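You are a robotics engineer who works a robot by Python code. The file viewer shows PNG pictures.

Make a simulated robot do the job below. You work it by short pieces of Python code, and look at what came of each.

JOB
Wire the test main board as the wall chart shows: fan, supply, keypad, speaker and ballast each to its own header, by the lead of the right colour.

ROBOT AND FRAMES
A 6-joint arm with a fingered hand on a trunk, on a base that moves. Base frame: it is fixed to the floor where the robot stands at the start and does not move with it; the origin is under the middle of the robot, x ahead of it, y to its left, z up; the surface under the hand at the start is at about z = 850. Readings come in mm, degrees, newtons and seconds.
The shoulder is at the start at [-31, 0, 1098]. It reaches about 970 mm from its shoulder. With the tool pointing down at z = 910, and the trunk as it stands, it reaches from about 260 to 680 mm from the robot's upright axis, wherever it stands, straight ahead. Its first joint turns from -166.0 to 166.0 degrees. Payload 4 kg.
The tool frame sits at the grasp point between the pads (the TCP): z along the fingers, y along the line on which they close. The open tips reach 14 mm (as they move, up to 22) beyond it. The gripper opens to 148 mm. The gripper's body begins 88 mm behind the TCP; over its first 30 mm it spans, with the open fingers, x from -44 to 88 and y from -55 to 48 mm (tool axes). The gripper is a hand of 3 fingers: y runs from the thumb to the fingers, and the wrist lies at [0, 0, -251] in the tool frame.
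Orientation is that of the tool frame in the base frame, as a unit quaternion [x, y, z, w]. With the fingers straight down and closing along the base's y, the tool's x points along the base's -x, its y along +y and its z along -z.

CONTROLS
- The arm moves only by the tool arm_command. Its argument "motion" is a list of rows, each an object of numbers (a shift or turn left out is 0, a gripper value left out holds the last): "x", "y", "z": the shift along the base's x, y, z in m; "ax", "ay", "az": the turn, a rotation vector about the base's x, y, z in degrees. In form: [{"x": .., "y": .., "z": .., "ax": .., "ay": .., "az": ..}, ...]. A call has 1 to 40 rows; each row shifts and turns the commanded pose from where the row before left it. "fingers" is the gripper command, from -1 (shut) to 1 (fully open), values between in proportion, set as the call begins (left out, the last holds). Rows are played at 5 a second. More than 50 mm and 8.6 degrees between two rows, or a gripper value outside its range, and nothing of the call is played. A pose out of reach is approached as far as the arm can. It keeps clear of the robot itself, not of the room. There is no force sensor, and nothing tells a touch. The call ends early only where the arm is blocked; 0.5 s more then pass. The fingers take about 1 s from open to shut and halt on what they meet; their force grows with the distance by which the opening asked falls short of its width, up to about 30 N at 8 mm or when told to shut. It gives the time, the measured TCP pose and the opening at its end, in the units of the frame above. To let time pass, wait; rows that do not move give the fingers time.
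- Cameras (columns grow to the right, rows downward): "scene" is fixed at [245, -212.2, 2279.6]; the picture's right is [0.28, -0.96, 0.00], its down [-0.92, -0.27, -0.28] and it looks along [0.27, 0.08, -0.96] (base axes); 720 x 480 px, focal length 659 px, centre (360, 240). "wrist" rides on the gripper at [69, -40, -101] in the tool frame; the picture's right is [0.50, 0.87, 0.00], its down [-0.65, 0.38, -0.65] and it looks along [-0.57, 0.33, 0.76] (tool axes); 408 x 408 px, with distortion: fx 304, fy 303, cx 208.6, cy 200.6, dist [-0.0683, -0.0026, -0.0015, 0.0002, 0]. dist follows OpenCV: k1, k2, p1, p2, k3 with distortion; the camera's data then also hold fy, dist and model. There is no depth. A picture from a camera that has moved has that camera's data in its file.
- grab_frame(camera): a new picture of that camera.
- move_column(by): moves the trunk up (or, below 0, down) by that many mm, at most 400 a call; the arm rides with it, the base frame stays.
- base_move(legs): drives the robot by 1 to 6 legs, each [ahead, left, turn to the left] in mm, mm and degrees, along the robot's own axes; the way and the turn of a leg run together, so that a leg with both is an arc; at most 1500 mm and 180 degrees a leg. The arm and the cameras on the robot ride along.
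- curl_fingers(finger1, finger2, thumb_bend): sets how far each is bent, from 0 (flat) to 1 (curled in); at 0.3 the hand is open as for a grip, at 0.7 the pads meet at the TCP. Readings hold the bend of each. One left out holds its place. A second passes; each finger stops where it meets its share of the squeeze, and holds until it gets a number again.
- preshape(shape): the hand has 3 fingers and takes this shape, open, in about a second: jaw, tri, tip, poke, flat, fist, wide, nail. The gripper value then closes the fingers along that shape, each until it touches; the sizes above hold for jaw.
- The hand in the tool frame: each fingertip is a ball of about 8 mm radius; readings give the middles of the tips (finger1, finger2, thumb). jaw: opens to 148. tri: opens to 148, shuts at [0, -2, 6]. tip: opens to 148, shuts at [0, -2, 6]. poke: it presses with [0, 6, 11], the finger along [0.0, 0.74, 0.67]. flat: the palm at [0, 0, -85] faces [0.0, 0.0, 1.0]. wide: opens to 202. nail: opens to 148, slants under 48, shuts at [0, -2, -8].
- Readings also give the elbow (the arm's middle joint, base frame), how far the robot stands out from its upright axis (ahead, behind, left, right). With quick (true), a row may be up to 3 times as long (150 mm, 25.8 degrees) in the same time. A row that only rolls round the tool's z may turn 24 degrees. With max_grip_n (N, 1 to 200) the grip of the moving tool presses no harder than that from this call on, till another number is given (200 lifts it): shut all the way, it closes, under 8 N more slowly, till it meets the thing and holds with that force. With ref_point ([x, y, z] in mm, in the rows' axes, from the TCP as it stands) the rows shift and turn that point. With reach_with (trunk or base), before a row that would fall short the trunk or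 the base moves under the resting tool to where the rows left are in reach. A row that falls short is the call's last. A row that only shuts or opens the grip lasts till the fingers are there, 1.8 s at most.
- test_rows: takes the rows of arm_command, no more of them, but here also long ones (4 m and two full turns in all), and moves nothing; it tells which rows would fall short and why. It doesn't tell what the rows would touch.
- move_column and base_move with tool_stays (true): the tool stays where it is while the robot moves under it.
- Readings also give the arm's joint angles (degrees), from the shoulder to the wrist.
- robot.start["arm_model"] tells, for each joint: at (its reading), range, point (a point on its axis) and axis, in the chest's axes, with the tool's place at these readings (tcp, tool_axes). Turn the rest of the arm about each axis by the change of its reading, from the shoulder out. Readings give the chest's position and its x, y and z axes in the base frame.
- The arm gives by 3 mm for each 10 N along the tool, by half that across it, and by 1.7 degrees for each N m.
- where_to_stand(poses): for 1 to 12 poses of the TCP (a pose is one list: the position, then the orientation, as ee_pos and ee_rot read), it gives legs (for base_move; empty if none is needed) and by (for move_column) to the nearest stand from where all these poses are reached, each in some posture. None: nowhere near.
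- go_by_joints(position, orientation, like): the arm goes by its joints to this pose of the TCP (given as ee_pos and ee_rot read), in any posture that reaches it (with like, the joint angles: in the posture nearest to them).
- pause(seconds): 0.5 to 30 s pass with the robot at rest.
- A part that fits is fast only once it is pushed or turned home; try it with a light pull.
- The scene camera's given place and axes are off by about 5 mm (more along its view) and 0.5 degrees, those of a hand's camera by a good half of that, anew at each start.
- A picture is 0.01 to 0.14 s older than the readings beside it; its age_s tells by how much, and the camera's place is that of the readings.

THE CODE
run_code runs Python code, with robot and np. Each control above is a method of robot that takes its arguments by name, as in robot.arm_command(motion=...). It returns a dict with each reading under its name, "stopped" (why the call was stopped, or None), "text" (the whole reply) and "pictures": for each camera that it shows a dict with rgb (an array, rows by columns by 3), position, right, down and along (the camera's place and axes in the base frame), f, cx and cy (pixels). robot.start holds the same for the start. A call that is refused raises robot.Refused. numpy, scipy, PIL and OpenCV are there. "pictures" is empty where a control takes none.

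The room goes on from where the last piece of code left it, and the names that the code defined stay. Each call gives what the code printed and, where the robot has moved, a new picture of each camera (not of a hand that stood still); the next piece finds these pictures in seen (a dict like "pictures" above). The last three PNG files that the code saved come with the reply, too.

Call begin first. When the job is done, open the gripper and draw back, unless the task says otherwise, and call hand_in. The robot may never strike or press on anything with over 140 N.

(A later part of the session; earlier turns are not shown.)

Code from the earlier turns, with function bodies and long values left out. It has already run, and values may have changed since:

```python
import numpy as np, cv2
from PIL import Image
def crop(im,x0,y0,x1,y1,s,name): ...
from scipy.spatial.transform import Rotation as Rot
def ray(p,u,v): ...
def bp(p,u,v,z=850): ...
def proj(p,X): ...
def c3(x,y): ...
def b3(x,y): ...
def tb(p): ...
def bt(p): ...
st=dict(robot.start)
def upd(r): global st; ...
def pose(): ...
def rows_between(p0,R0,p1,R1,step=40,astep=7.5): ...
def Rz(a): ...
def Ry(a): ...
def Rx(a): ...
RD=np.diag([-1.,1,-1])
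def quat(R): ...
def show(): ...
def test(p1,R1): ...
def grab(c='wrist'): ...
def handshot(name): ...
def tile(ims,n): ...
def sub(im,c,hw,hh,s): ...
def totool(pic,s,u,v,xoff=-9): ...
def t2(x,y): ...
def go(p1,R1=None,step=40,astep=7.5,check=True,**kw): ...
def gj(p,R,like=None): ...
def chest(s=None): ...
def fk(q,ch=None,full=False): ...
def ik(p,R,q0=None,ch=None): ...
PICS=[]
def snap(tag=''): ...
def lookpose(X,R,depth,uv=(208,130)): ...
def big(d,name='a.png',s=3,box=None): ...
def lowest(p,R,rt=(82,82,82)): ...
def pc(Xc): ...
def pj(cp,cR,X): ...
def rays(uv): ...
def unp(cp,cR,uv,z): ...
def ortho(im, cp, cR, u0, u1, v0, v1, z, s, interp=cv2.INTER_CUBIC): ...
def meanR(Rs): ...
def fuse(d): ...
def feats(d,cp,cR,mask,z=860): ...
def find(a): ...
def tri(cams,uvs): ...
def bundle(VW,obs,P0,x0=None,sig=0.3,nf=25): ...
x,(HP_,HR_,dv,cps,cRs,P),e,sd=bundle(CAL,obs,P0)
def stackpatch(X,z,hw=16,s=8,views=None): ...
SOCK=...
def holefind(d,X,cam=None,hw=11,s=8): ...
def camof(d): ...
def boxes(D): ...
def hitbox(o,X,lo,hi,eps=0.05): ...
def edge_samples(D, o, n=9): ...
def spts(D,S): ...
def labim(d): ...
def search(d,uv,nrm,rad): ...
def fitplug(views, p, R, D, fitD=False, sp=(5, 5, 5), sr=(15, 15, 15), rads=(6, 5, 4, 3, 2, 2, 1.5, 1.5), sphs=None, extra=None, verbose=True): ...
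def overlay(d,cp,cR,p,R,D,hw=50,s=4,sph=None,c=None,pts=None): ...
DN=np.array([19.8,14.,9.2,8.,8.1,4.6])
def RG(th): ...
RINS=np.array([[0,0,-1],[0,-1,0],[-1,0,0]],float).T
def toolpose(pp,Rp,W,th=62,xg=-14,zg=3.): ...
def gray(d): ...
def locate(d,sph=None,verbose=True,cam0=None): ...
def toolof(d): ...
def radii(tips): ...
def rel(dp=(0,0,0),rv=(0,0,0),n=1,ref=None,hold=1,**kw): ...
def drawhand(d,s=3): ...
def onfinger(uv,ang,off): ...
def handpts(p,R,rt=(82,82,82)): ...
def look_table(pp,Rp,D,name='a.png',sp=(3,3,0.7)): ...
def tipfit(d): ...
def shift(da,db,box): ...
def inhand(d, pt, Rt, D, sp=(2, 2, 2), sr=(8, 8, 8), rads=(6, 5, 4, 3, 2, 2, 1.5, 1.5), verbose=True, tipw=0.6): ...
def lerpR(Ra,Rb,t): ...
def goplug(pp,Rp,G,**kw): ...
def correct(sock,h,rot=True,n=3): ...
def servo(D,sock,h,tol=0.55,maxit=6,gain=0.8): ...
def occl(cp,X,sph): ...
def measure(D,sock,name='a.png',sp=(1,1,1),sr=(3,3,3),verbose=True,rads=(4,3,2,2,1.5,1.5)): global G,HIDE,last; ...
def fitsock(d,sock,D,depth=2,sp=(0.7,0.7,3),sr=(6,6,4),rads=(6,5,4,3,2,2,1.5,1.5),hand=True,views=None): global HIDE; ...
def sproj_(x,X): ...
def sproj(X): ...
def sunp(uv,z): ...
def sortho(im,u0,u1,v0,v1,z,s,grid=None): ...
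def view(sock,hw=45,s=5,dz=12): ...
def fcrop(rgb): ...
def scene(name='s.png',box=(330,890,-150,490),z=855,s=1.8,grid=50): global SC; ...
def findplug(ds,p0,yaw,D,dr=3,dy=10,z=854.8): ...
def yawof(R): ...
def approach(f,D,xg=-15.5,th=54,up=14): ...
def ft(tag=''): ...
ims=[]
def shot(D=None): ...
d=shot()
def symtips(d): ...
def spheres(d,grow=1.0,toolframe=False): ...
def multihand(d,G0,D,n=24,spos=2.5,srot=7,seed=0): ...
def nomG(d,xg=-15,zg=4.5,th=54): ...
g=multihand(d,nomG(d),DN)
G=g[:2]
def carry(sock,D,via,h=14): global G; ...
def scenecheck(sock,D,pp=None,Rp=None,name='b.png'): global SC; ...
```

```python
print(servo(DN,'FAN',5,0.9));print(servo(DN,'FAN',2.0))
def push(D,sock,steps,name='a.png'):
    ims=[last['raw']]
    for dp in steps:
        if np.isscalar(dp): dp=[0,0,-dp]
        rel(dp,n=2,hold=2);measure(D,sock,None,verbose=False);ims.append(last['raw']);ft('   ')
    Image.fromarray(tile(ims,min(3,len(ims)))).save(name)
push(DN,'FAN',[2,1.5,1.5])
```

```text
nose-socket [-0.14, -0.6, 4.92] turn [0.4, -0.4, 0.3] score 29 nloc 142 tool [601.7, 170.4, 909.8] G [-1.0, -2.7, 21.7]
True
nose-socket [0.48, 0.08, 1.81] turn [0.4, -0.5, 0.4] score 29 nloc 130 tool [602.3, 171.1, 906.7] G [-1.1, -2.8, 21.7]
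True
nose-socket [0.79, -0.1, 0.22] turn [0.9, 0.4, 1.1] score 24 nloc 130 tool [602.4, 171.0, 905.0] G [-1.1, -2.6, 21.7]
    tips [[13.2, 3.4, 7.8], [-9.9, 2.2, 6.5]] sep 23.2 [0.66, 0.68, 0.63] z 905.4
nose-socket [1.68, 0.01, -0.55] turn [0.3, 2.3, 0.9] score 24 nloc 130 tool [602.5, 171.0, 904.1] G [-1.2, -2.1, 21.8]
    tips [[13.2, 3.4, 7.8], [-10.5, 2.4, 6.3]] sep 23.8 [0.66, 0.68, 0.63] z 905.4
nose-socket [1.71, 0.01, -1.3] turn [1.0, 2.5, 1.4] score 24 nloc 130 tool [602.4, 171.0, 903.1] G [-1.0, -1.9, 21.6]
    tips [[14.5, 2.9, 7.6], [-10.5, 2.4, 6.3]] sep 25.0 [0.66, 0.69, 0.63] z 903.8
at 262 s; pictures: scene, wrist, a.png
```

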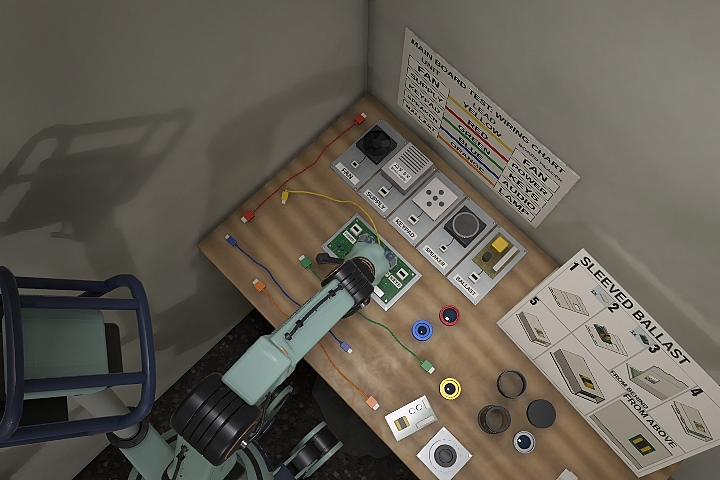

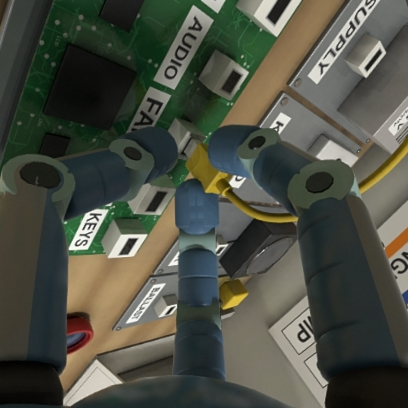

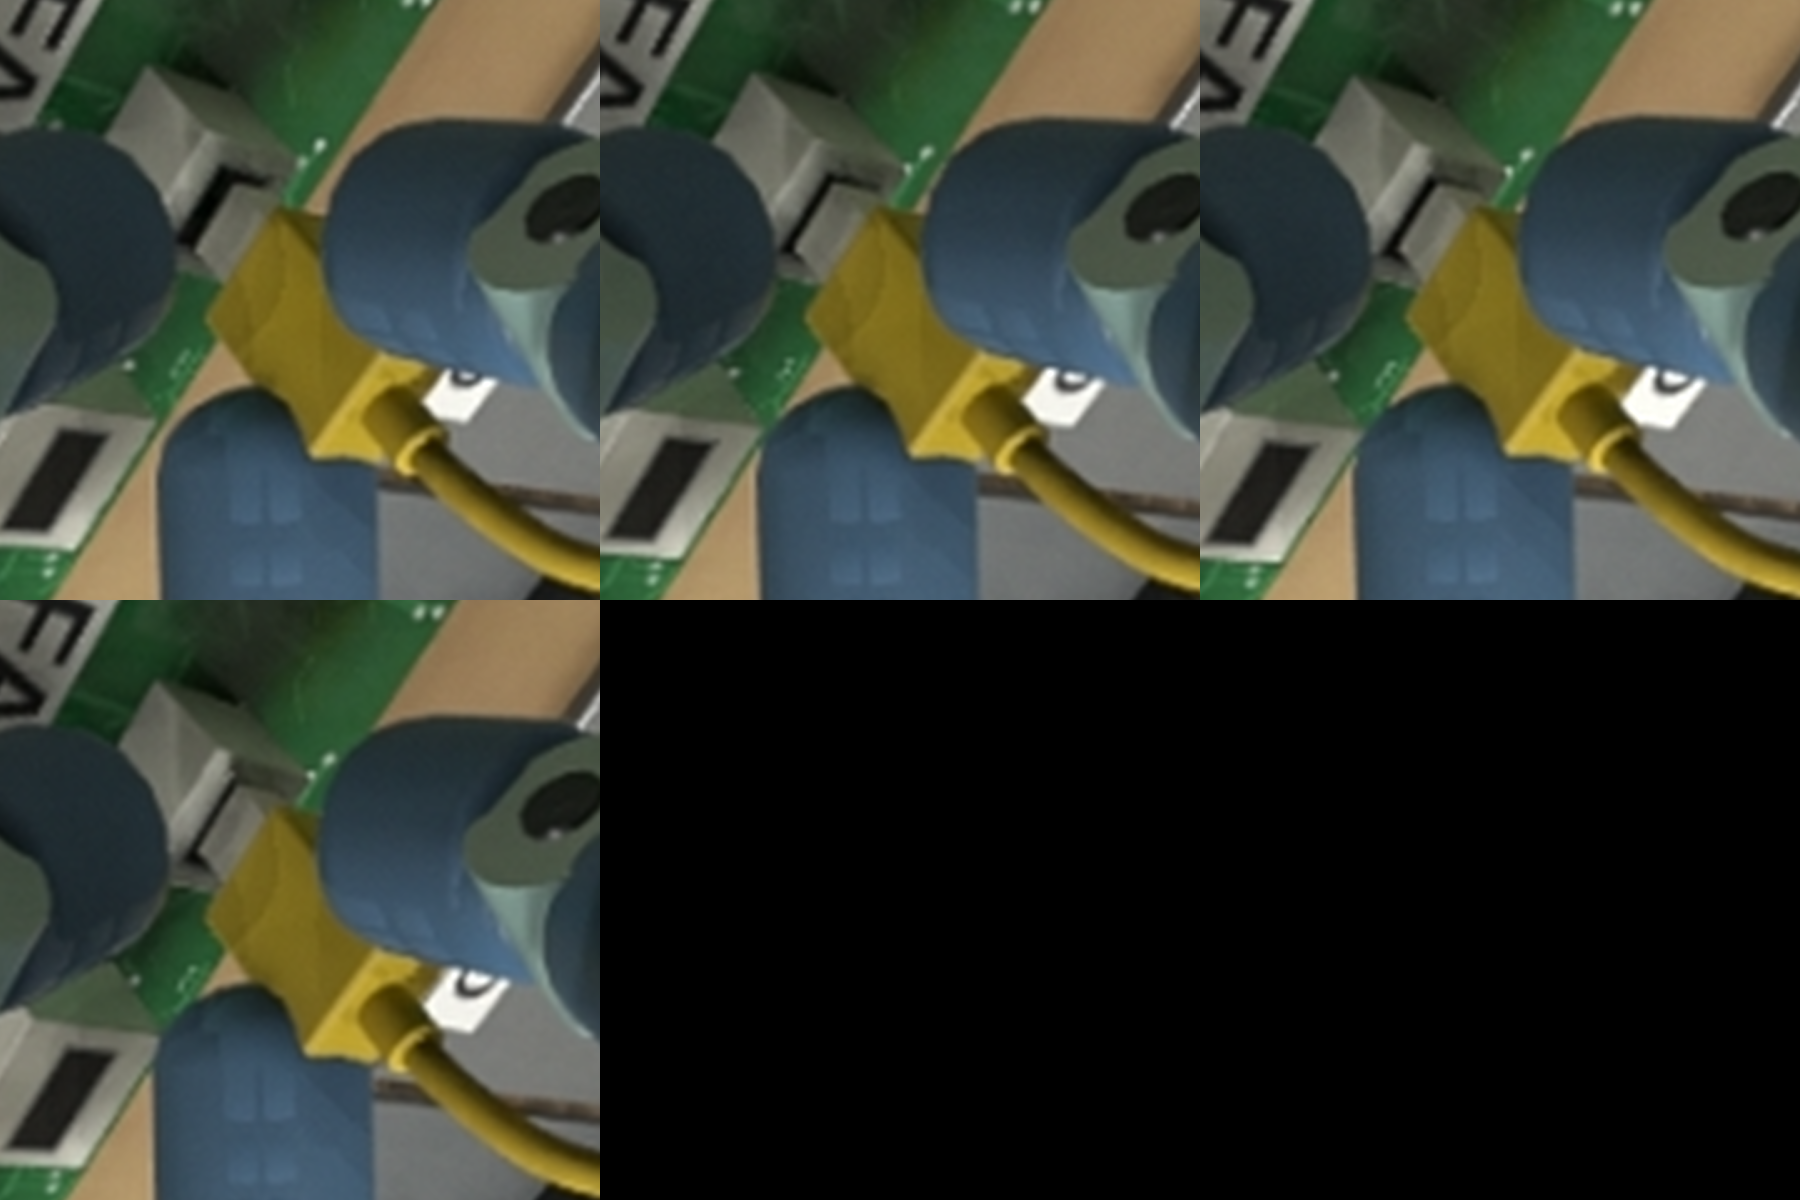

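```python
push(DN,'FAN',[1.5,1.5])
```

```text
nose-socket [1.74, -0.09, -1.93] turn [0.3, 3.5, 1.0] score 25 nloc 129 tool [601.5, 171.1, 901.9] G [-1.3, -1.0, 21.5]
    tips [[12.7, 3.9, 8.5], [-10.5, 2.4, 6.3]] sep 23.4 [0.66, 0.69, 0.63] z 901.4
nose-socket [1.64, -0.76, -3.23] turn [0.5, 4.3, 1.1] score 25 nloc 126 tool [601.0, 170.3, 899.9] G [-1.1, -0.4, 21.1]
    tips [[14.6, 3.3, 8.4], [-10.8, 3.2, 4.6]] sep 25.7 [0.66, 0.69, 0.63] z 899.7
at 264 s; pictures: scene, wrist, a.png
```

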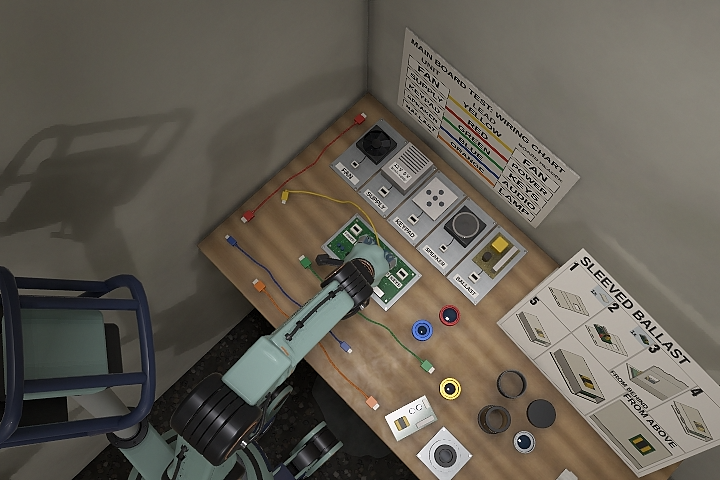

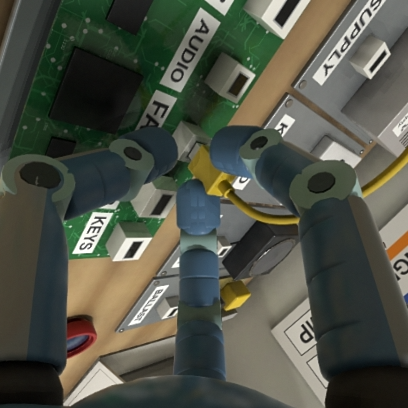

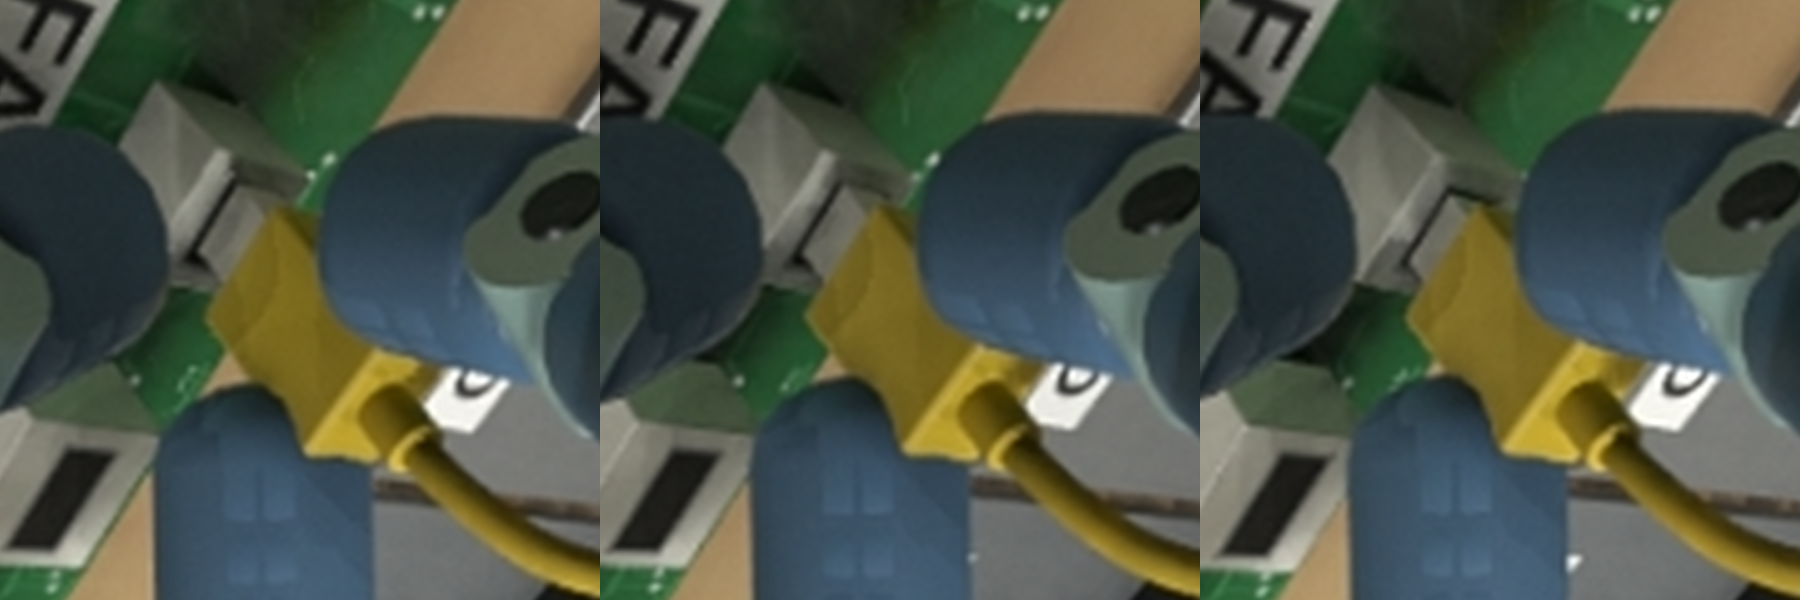

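```python
push(DN,'FAN',[[0.7,0,-1.5],[0.5,0,-1.5]])
```

```text
nose-socket [2.04, -1.13, -3.96] turn [1.3, 1.8, 1.2] score 24 nloc 126 tool [602.3, 170.1, 899.3] G [-1.2, -0.9, 20.9]
    tips [[14.6, 3.3, 8.4], [-10.8, 3.2, 4.6]] sep 25.7 [0.66, 0.69, 0.63] z 900.1
nose-socket [2.02, -1.03, -4.84] turn [1.8, 0.5, 1.1] score 25 nloc 129 tool [602.7, 170.4, 898.0] G [-1.2, -0.9, 20.5]
    tips [[14.6, 3.3, 8.4], [-10.7, 3.7, 4.8]] sep 25.6 [0.66, 0.69, 0.63] z 899.2
at 266 s; pictures: scene, wrist, a.png
```

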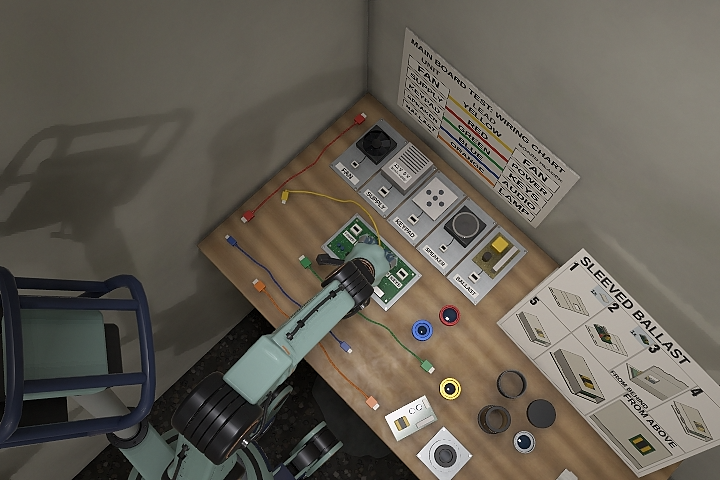

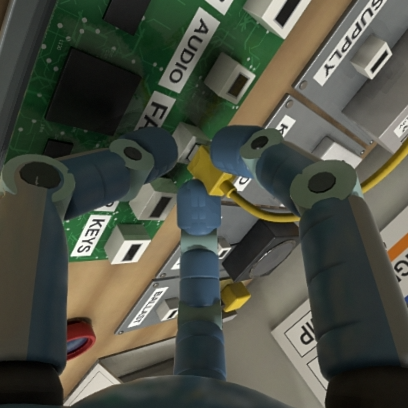

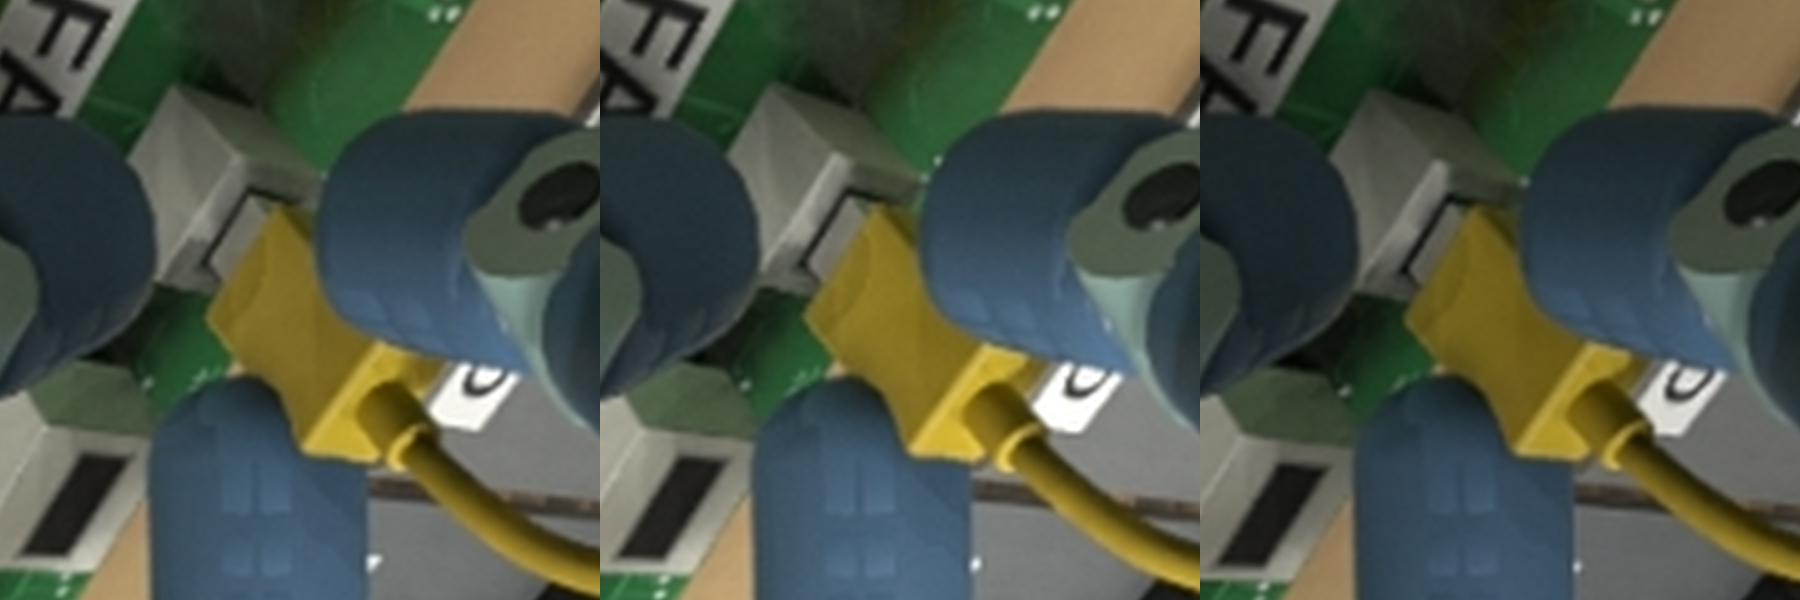

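```python
push(DN,'FAN',[1.5,1.5])
```

```text
nose-socket [1.91, -1.01, -4.96] turn [2.1, 0.1, 1.1] score 25 nloc 125 tool [602.8, 170.4, 897.7] G [-1.1, -0.9, 20.2]
    tips [[14.6, 3.3, 8.4], [-10.7, 3.7, 4.8]] sep 25.6 [0.66, 0.69, 0.63] z 898.8
nose-socket [1.91, -0.91, -5.42] turn [1.9, 0.2, 0.9] score 25 nloc 124 tool [602.8, 170.3, 896.9] G [-0.9, -0.7, 20.0]
    tips [[14.6, 3.3, 8.4], [-10.7, 3.7, 4.8]] sep 25.6 [0.66, 0.69, 0.63] z 895.7
at 268 s; pictures: scene, wrist, a.png
```

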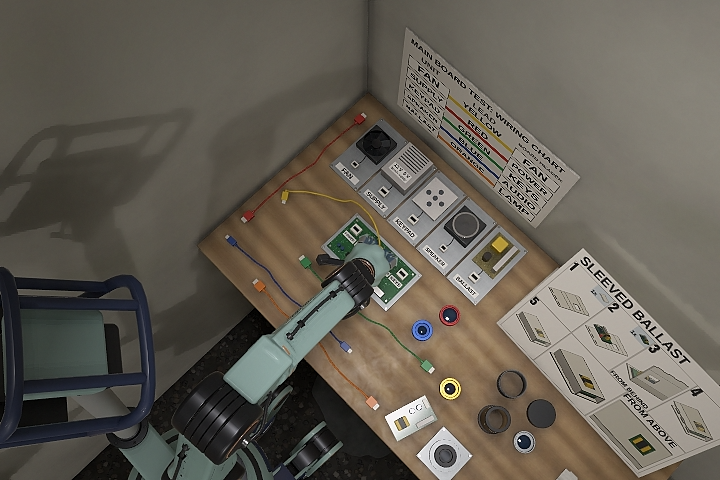

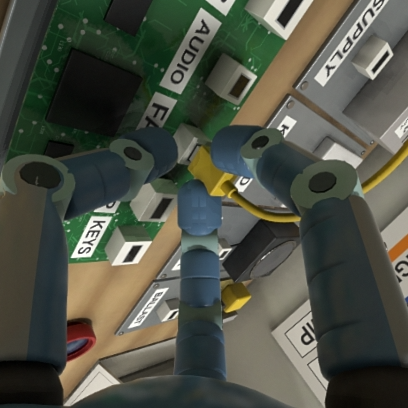

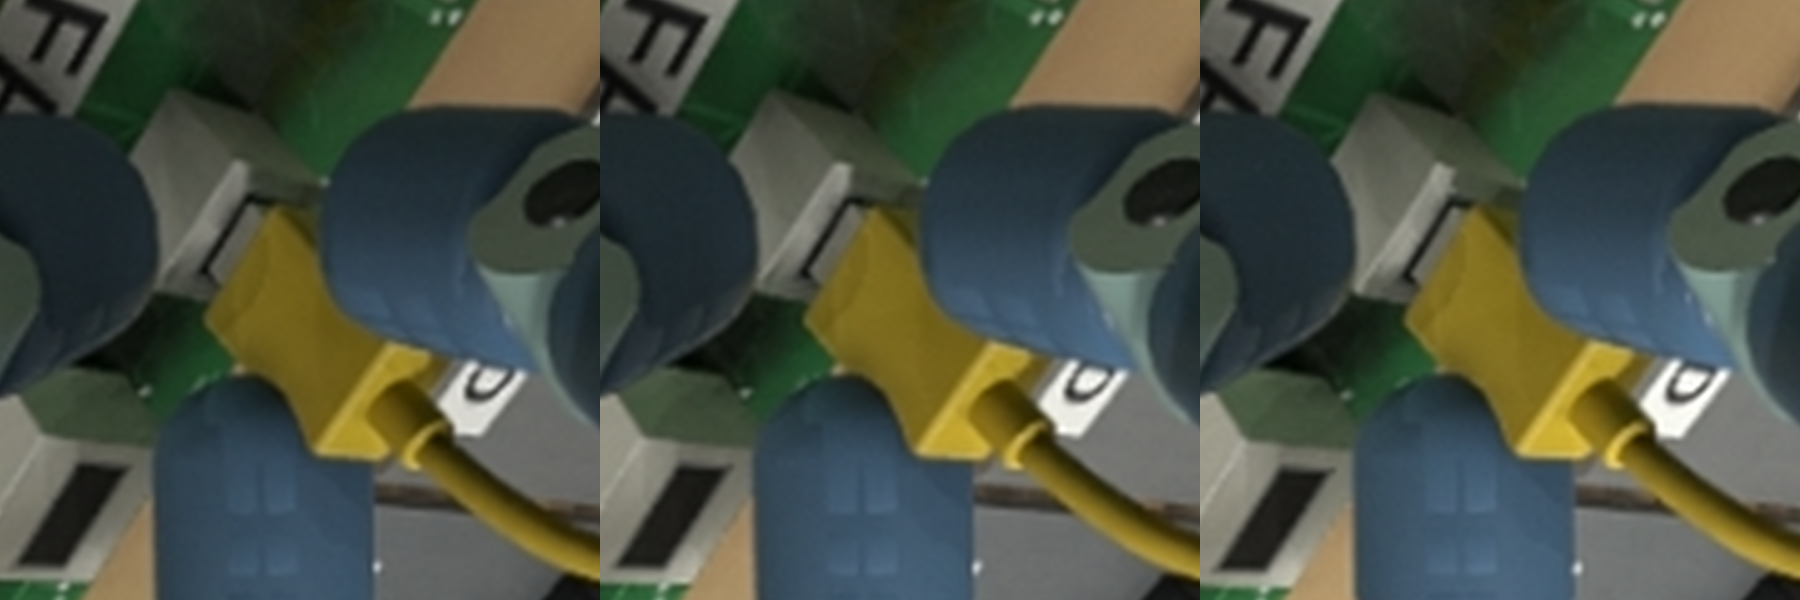

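```python
push(DN,'FAN',[2.5]);print(st['text'])
```

```text
nose-socket [1.53, -0.88, -8.89] turn [1.5, 1.7, 0.9] score 15 nloc 127 tool [602.2, 169.9, 893.5] G [-0.5, -0.8, 20.1]
    tips [[14.6, 3.3, 8.4], [-10.2, 4.3, 4.8]] sep 25.1 [0.66, 0.69, 0.63] z 894.3
t: 268.9
ee_pos: [608.2, -142.8, 894.3]
ee_rot: [0.802, 0.527, 0.206, 0.194]
gripper_width: 14.3
shape: fingers
bend: [0.66, 0.69, 0.63]
fingertips: [[14.6, 3.3, 8.4], [-10.2, 4.3, 4.8], [-0.8, -21.1, 6.4]]
joint angles: [-5.9, 3.6, 0.0, 112.4, 17.8, 20.1, -15.2]
elbow: [202.7, -8.3, 1291.5]
joints allow a turn about the tool's z of: [190.0, -160.0]
trunk travel left (down, up): [-90.0, 227.0]
robot x, y, heading: [101.2, 39.6, -29.0]
stands out: [554.0, 318.0, 357.0, 260.0]
chest position: [50.4, 70.7, 947.1]
chest axes: [[0.8541, -0.4719, -0.2184], [0.4836, 0.8753, 0.0001], [0.1911, -0.1057, 0.9759]]
at 269 s; pictures: scene, wrist, a.png
```

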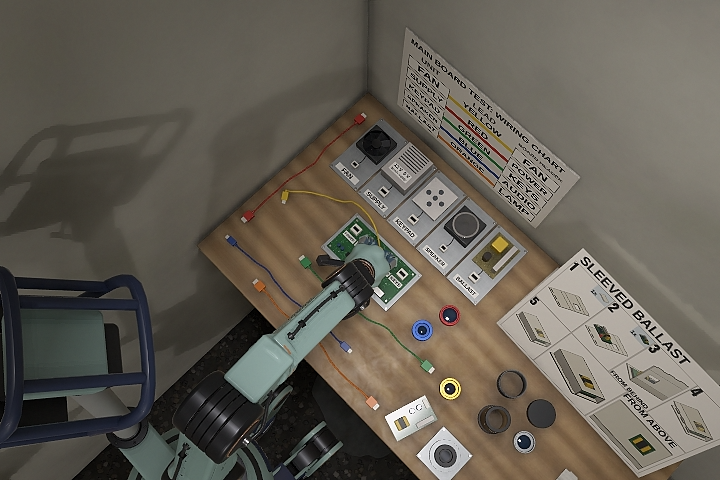

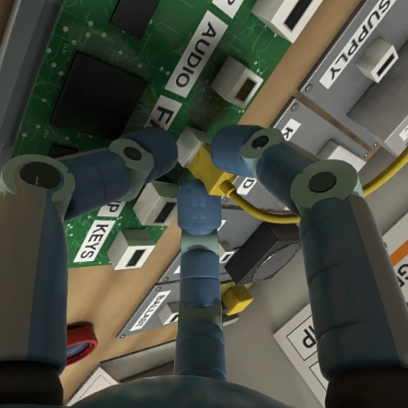

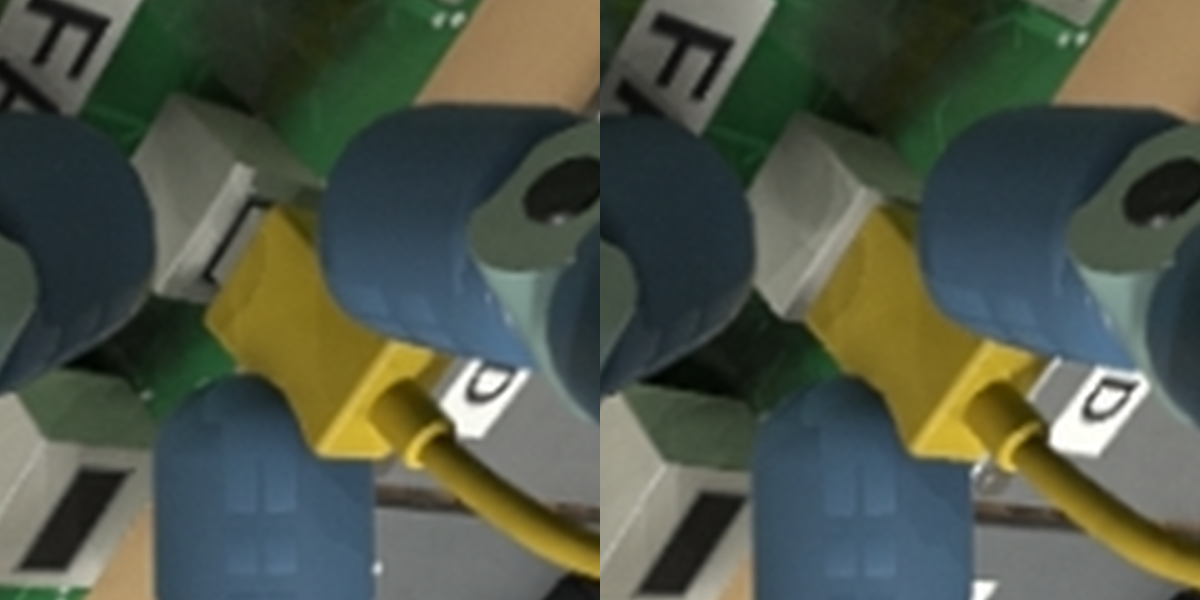

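```python
push(DN,'FAN',[-3.0,-2.0])
rel([0,0,-1.5],n=2)
upd(robot.curl_fingers(finger1=0.61,finger2=0.61));ft()
d,im=view('FAN',60,5);f=fitsock(d,'FAN',DN,8)
Image.fromarray(np.hstack([im,overlay(d,*camof(d),f[0],f[1],DN,60,5,spheres(d,0))])).save('b.png')
```

```text
nose-socket [1.5, -0.75, -8.81] turn [1.7, 1.8, 0.6] score 14 nloc 131 tool [602.2, 170.2, 893.9] G [-0.7, -0.9, 20.3]
    tips [[14.6, 3.3, 8.4], [-10.9, 3.6, 4.3]] sep 25.8 [0.66, 0.69, 0.63] z 894.8
nose-socket [1.69, -0.85, -8.7] turn [2.0, 2.2, 0.3] score 13 nloc 128 tool [602.5, 170.2, 894.7] G [-0.8, -1.4, 20.8]
    tips [[14.6, 3.3, 8.4], [-11.1, 3.2, 4.8]] sep 26.0 [0.66, 0.69, 0.63] z 895.4
 tips [[21.2, 11.8, 5.5], [-22.1, 12.4, 5.2]] sep 43.3 [0.61, 0.61, 0.63] z 892.8
tool [603.6, 171.1, 892.5] tips [[21.2, 11.8, 5.5], [-22.1, 12.4, 5.2]] [0.61, 0.61, 0.63]
fit: n 52 score 37.0 med 0.21 sd [0.36, 0.21, 0.52, 0.85, 1.37, 1.24]
FAN nose-socket [0.12, 0.0, -8.95] lean [0.7, 0.9, 3.0] tips [[-20.4, -20.1, -3.3], [-16.2, 22.8, -7.3], [0.6, 2.0, 22.0]]
at 273 s; pictures: scene, wrist, a.png, b.png
```

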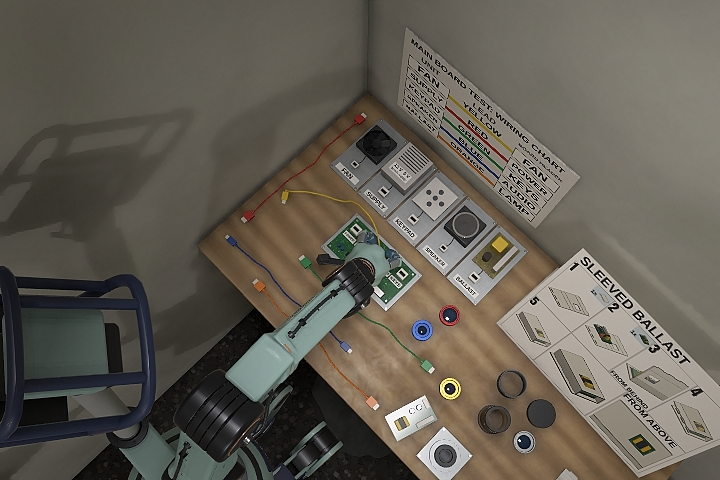

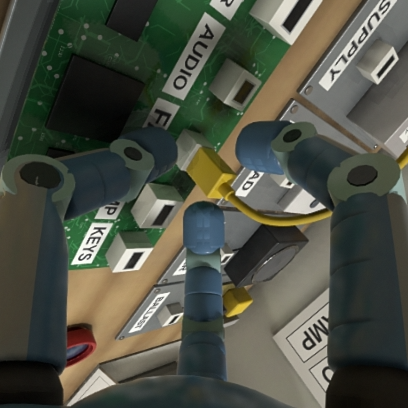

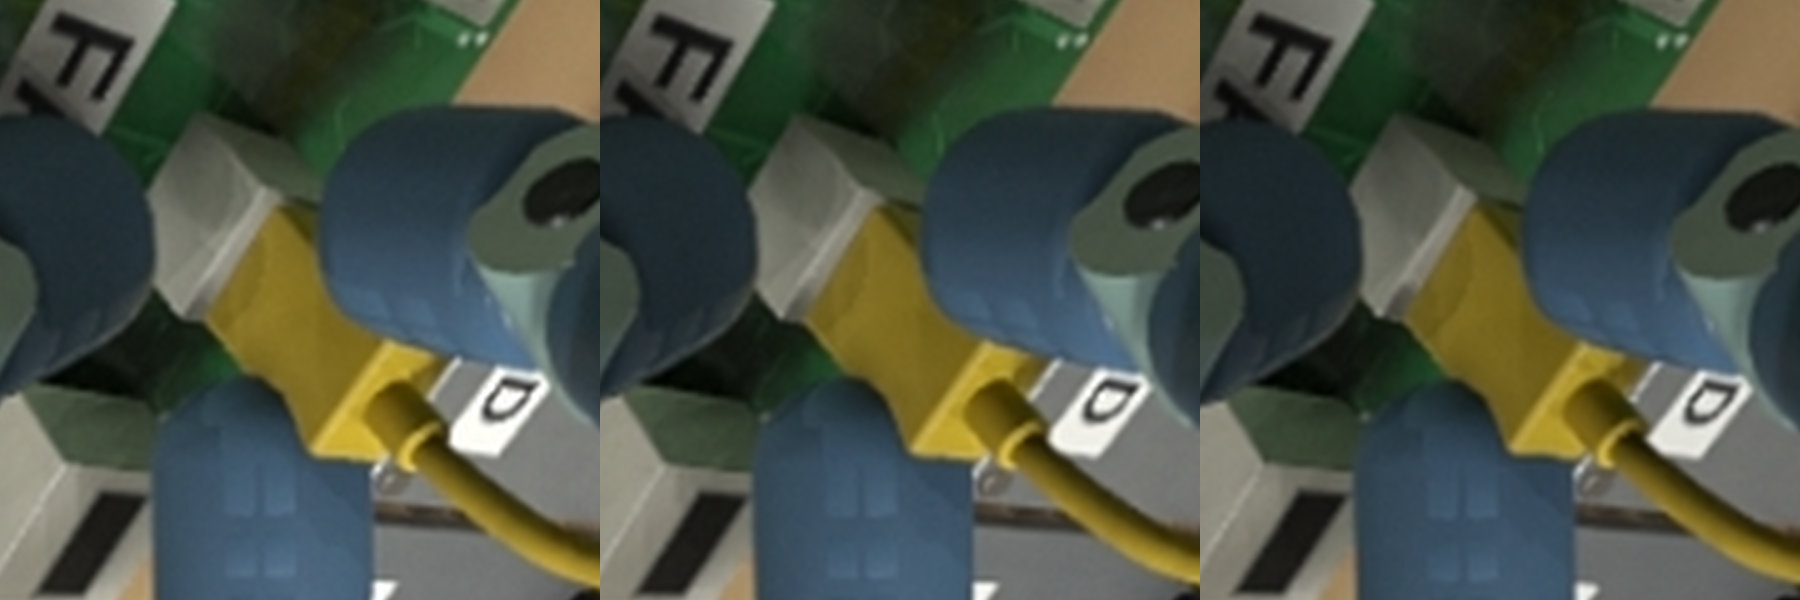

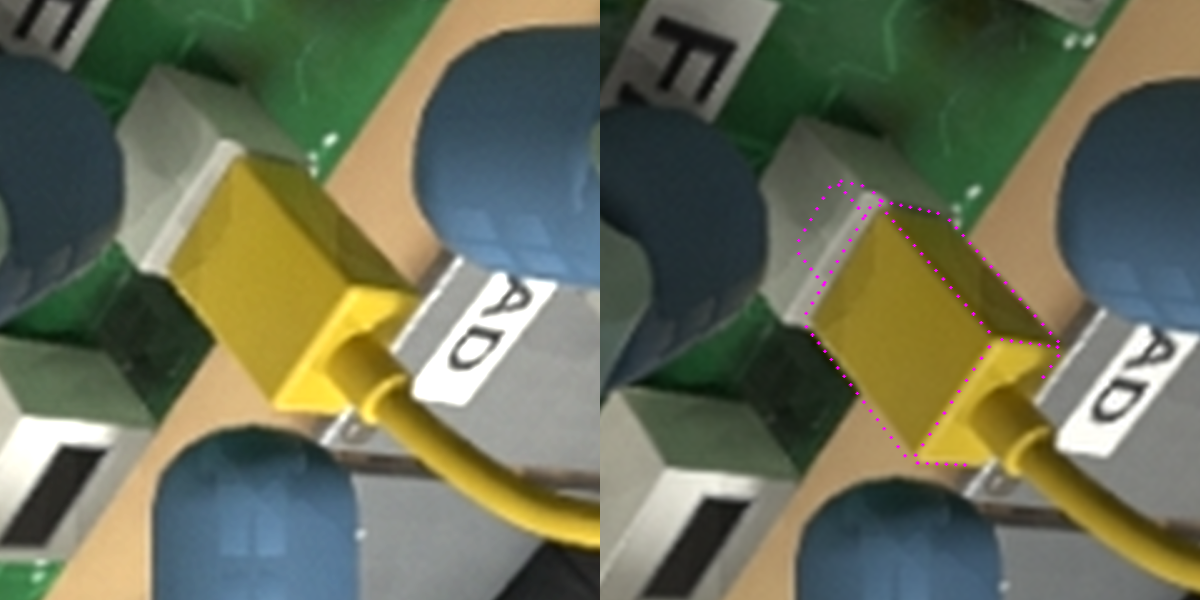

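```python
rel([-25,0,20],n=4);rel([-20,0,40],n=3)
upd(robot.arm_command(motion=[{}]*3,fingers=1))
SV=[]
for yaw,ty,dep in ((-30,-15,210),(-90,-15,210),(20,-15,210)):
    R=Ry(ty)@Rz(yaw)@RD;p=lookpose(SOCK['FAN']+[0,0,10],R,dep,(208,120));lo=lowest(p,R)
    if lo[0]<945: p[2]+=945-lo[0]
    print(p,ik(p,R));go(p,R);d=snap();locate(d,spheres(d,2));SV.append(d)
SV.append(PICS[-4])
HIDE=lambda X:X[:,2]<SOCK['FAN'][2]+0.5
vs=[(q,*camof(q)) for q in SV]
f=fitplug(vs,SOCK['FAN'],RINS,DN,True,sp=(1,1,1),sr=(2,2,3),rads=(3,2,2,1.5,1.5),sphs=[spheres(q,0.7) for q in SV]);HIDE=None
print(f[0]-SOCK['FAN'],Rot.from_matrix(f[1]@RINS.T).as_rotvec(degrees=True),f[2].round(2).tolist())
Image.fromarray(tile([overlay(*v,f[0],f[1],f[2],35,6) for v in vs],4)).save('a.png')
scene('b.png')
```

```text
[571.4 174.7 973.6] (array([-12.7,   2.8,   0. ,  93.9,  -7. ,  56.4, -44.7]), np.float64(2.3585105482000334e-13))
locate: n 349 in 346 med 0.08 corr [0.14, 0.18, -0.3, 0.01, -0.05, 0.02] sd [0.06, 0.07, 0.08]
[579.9 187.6 980. ] (array([-14.2,   4.4,   0. ,  90.7,  -7.7,  58.2,  16.8]), np.float64(5.359518630062559e-12))
locate: n 270 in 265 med 0.07 corr [-0.18, 0.35, -0.2, -0.05, -0.05, 0.02] sd [0.09, 0.09, 0.11]
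[575.9 162.4 979.7] (array([-10.9,   2.9,   0. ,  92.7,  -6. ,  57.3, -97. ]), np.float64(1.9093740298736216e-13))
locate: n 316 in 313 med 0.07 corr [0.62, -0.1, 1.03, -0.01, -0.03, 0.01] sd [0.07, 0.08, 0.1]
fit: n 185 score 147.5 med 0.17 sd [0.21, 0.13, 0.96, 0.55, 0.84, 0.78]
[ 0.2 -0.  -0. ] [-0.   0.2  2.5] [19.34, 13.57, 9.52, 8.0, 8.1, 4.6]
at 284 s; pictures: scene, wrist, a.png, b.png
```

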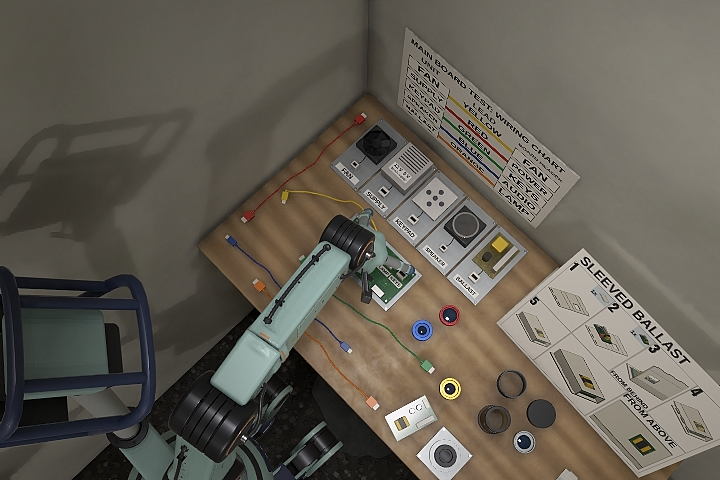

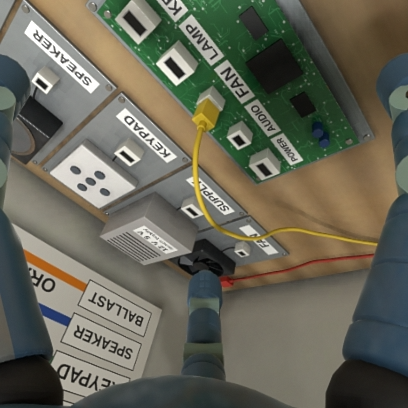

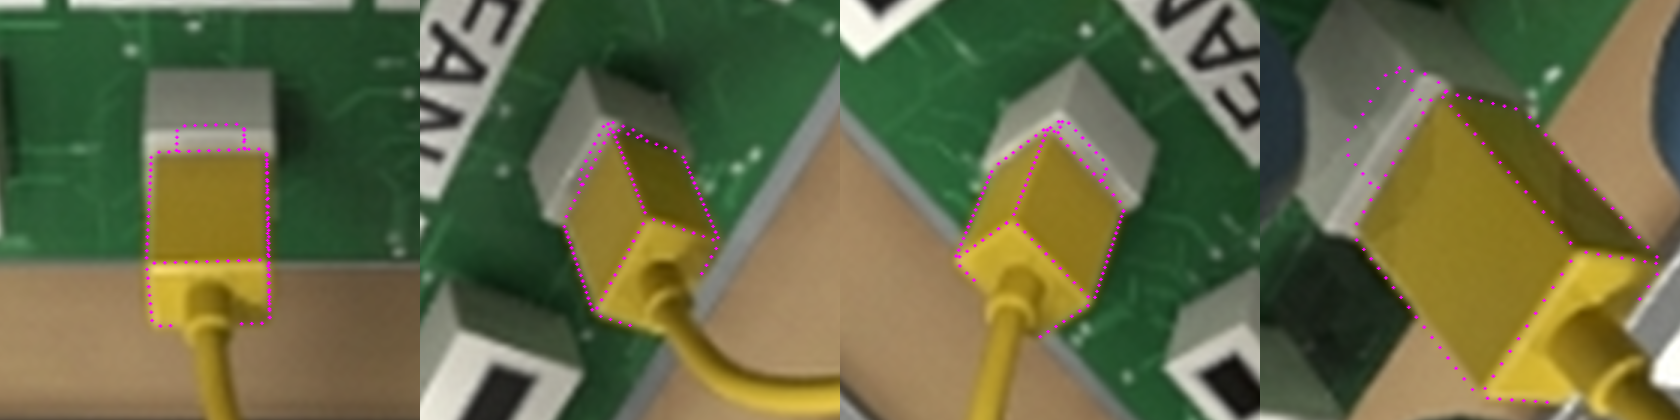

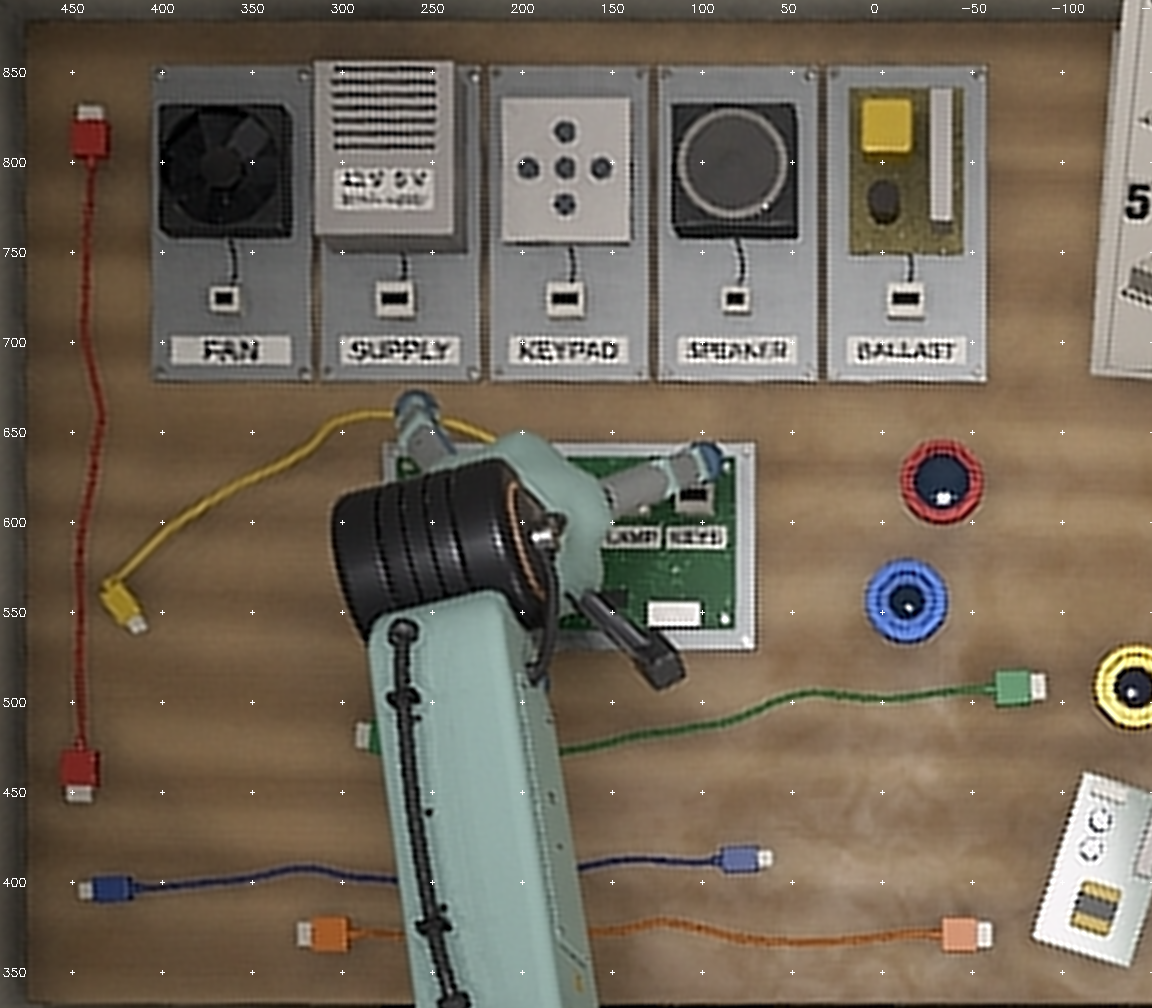

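```python
DN=np.array([19.7,13.7,9.5,8.,7.9,4.7]);DW=np.array([19.7,18.7,9.5,8.,12.9,4.7])
upd(robot.arm_command(motion=[{}]*3,fingers=-0.3))
p,R=pose();go([520,250,985],R)
R=Rz(30)@Ry(-12)@RD;p=lookpose([540,410,855],R,190,(208,100));print(p,lowest(p,R,(34,34,34)),ik(p,R))
go(p,R);d=snap();fuse(d);big(d,'a.png',2.5)
f=findplug([d],[547,416],-150,DN)
Image.fromarray(overlay(d,*camof(d),f[0],f[1],DN,50,8)).save('b.png')
```

```text
[525.5 404.5 936.9] (np.float64(916.9496980290417), np.float64(459.20829514229723), np.float64(557.1701292713096)) (array([-37.9,  14.4,   0. ,  85.6, -10.7,  58.4, -78.9]), np.float64(2.8137599624857666e-13))
found [546.4 416.3 854.5] [-143.5   -0.4   -1.9] score 69
at 289 s; pictures: scene, wrist, a.png, b.png
```

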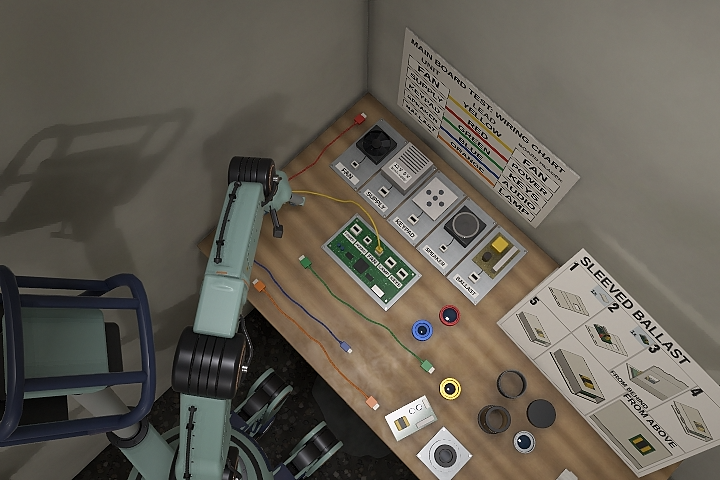

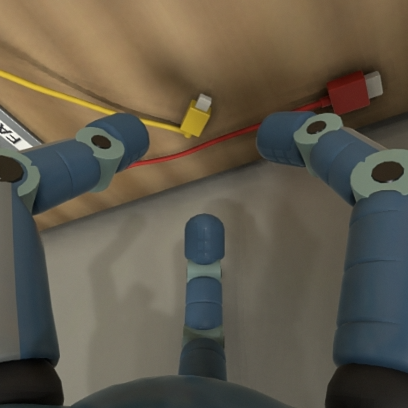

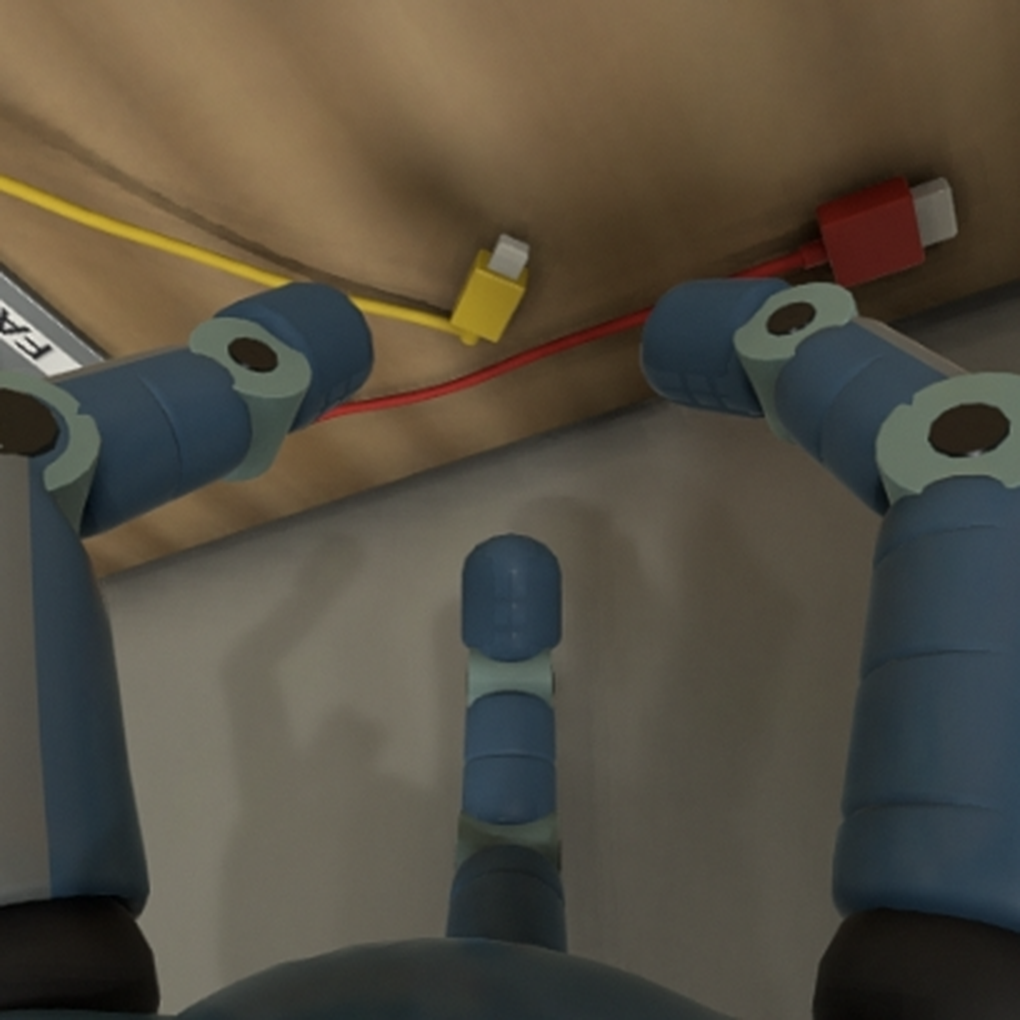

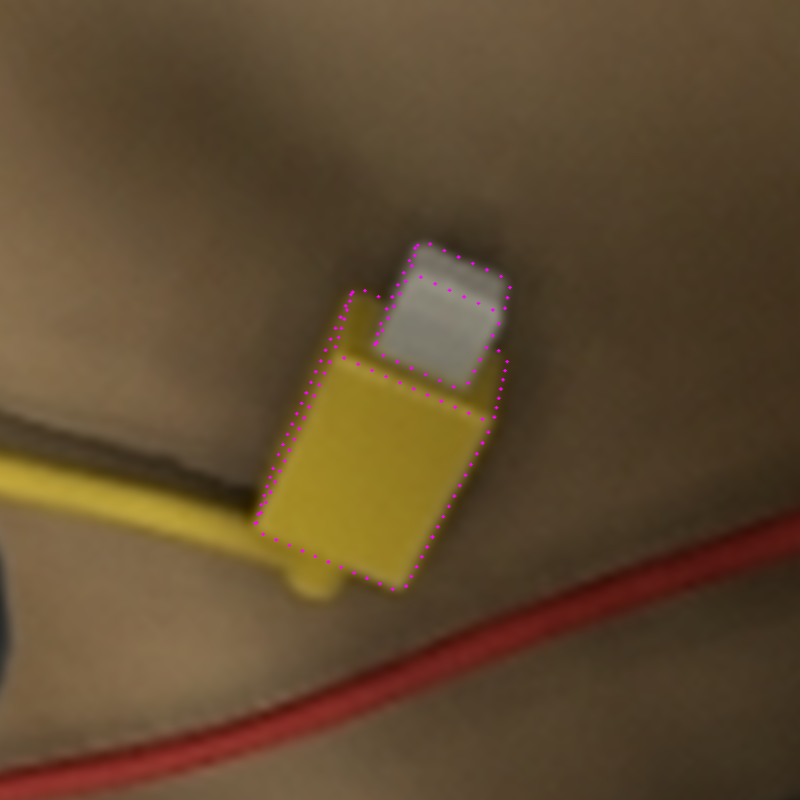

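```python
for h in (36.5,28,22):
    R=Rz(h)@RG(12);pt=np.array([555,423,858.6])-R@np.array([0,10.5,6]);print(h,ik(pt,R,[-38,20,0,90,0,50,-165]),np.round(lowest(pt,R,(21,21,21))))
R=Rz(-85)@RG(12);pt=np.array([510,344,858.6])-R@np.array([0,10.5,6]);print(ik(pt,R),np.round(lowest(pt,R,(21,21,21))))
def approach(f,D,xg=-16.5,th=54,up=14,rev=False,dyaw=0,zt=858.4,hover=25,roll=0):
    W=19 if D[1]>16 else 14
    upd(robot.arm_command(motion=[{}]*3,fingers=-0.64 if W==14 else -0.565));r=21. if W==14 else 24.
    Rp=Rz(yawof(f[1]));pp=np.array([f[0][0],f[0][1],854.8]);R=Rz(dyaw+(180 if rev else 0))@Rp@Rx(roll)@RG(th)
    pt=pp+Rp@np.array([xg,0,4.0])-R@np.array([0,r/2,6])
    go(pt+[0,0,up+hover],R);go(pt+[0,0,up],R,step=12)
    f=(pp,Rp);ims=[]
    for h in (4.0,0.0,None):
        d=snap();fuse(d)
        f=fitplug([(d,*camof(d))],f[0],f[1],D,sp=(3,3,0.7),sr=(1,1,4),sphs=[spheres(d,0.7)]);ims.append(overlay(d,*camof(d),f[0],f[1],D,60,4,spheres(d,0)))
        Image.fromarray(tile(ims,3)).save('a.png')
        mid=tipfit(d)[:2].mean(0);Rq=Rz(yawof(f[1]));want=f[0]+Rq@np.array([xg,0,0]);want[2]=zt+(h or 0);e=want-mid
        print('plug',f[0],round(yawof(f[1]),1),'tips',((tipfit(d)-f[0])@f[1])[:2].round(1).tolist(),'z',mid[2].round(1),'move',e)
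        if h is None: break
        if f[3]<10 or np.hypot(*e[:2])>6: raise RuntimeError('bad fit')
        rel(e*[0.85,0.85,1],n=3,hold=2)
    return d,f
```

```text
36.5 (array([ -37.5,   23.9,    0. ,   82.2,  -12.4,   51.8, -172. ]), np.float64(15.456247982805873)) [851. 466. 638.]
28 (array([ -36.5,   24.3,    0. ,   81.1,  -11.3,   52.9, -166.9]), np.float64(2.6826269593192747e-13)) [851. 468. 631.]
22 (array([ -37. ,   24.5,    0. ,   80.9,  -13. ,   53.4, -159.6]), np.float64(8.129288138866041e-13)) [851. 472. 626.]
(array([-35.8,  21.6,   0. ,  85.7, -18.9,  69.8, -51.7]), np.float64(2.611581715925135e-13)) [851. 452. 571.]
at 289 s; pictures: none, as the robot has not moved
```

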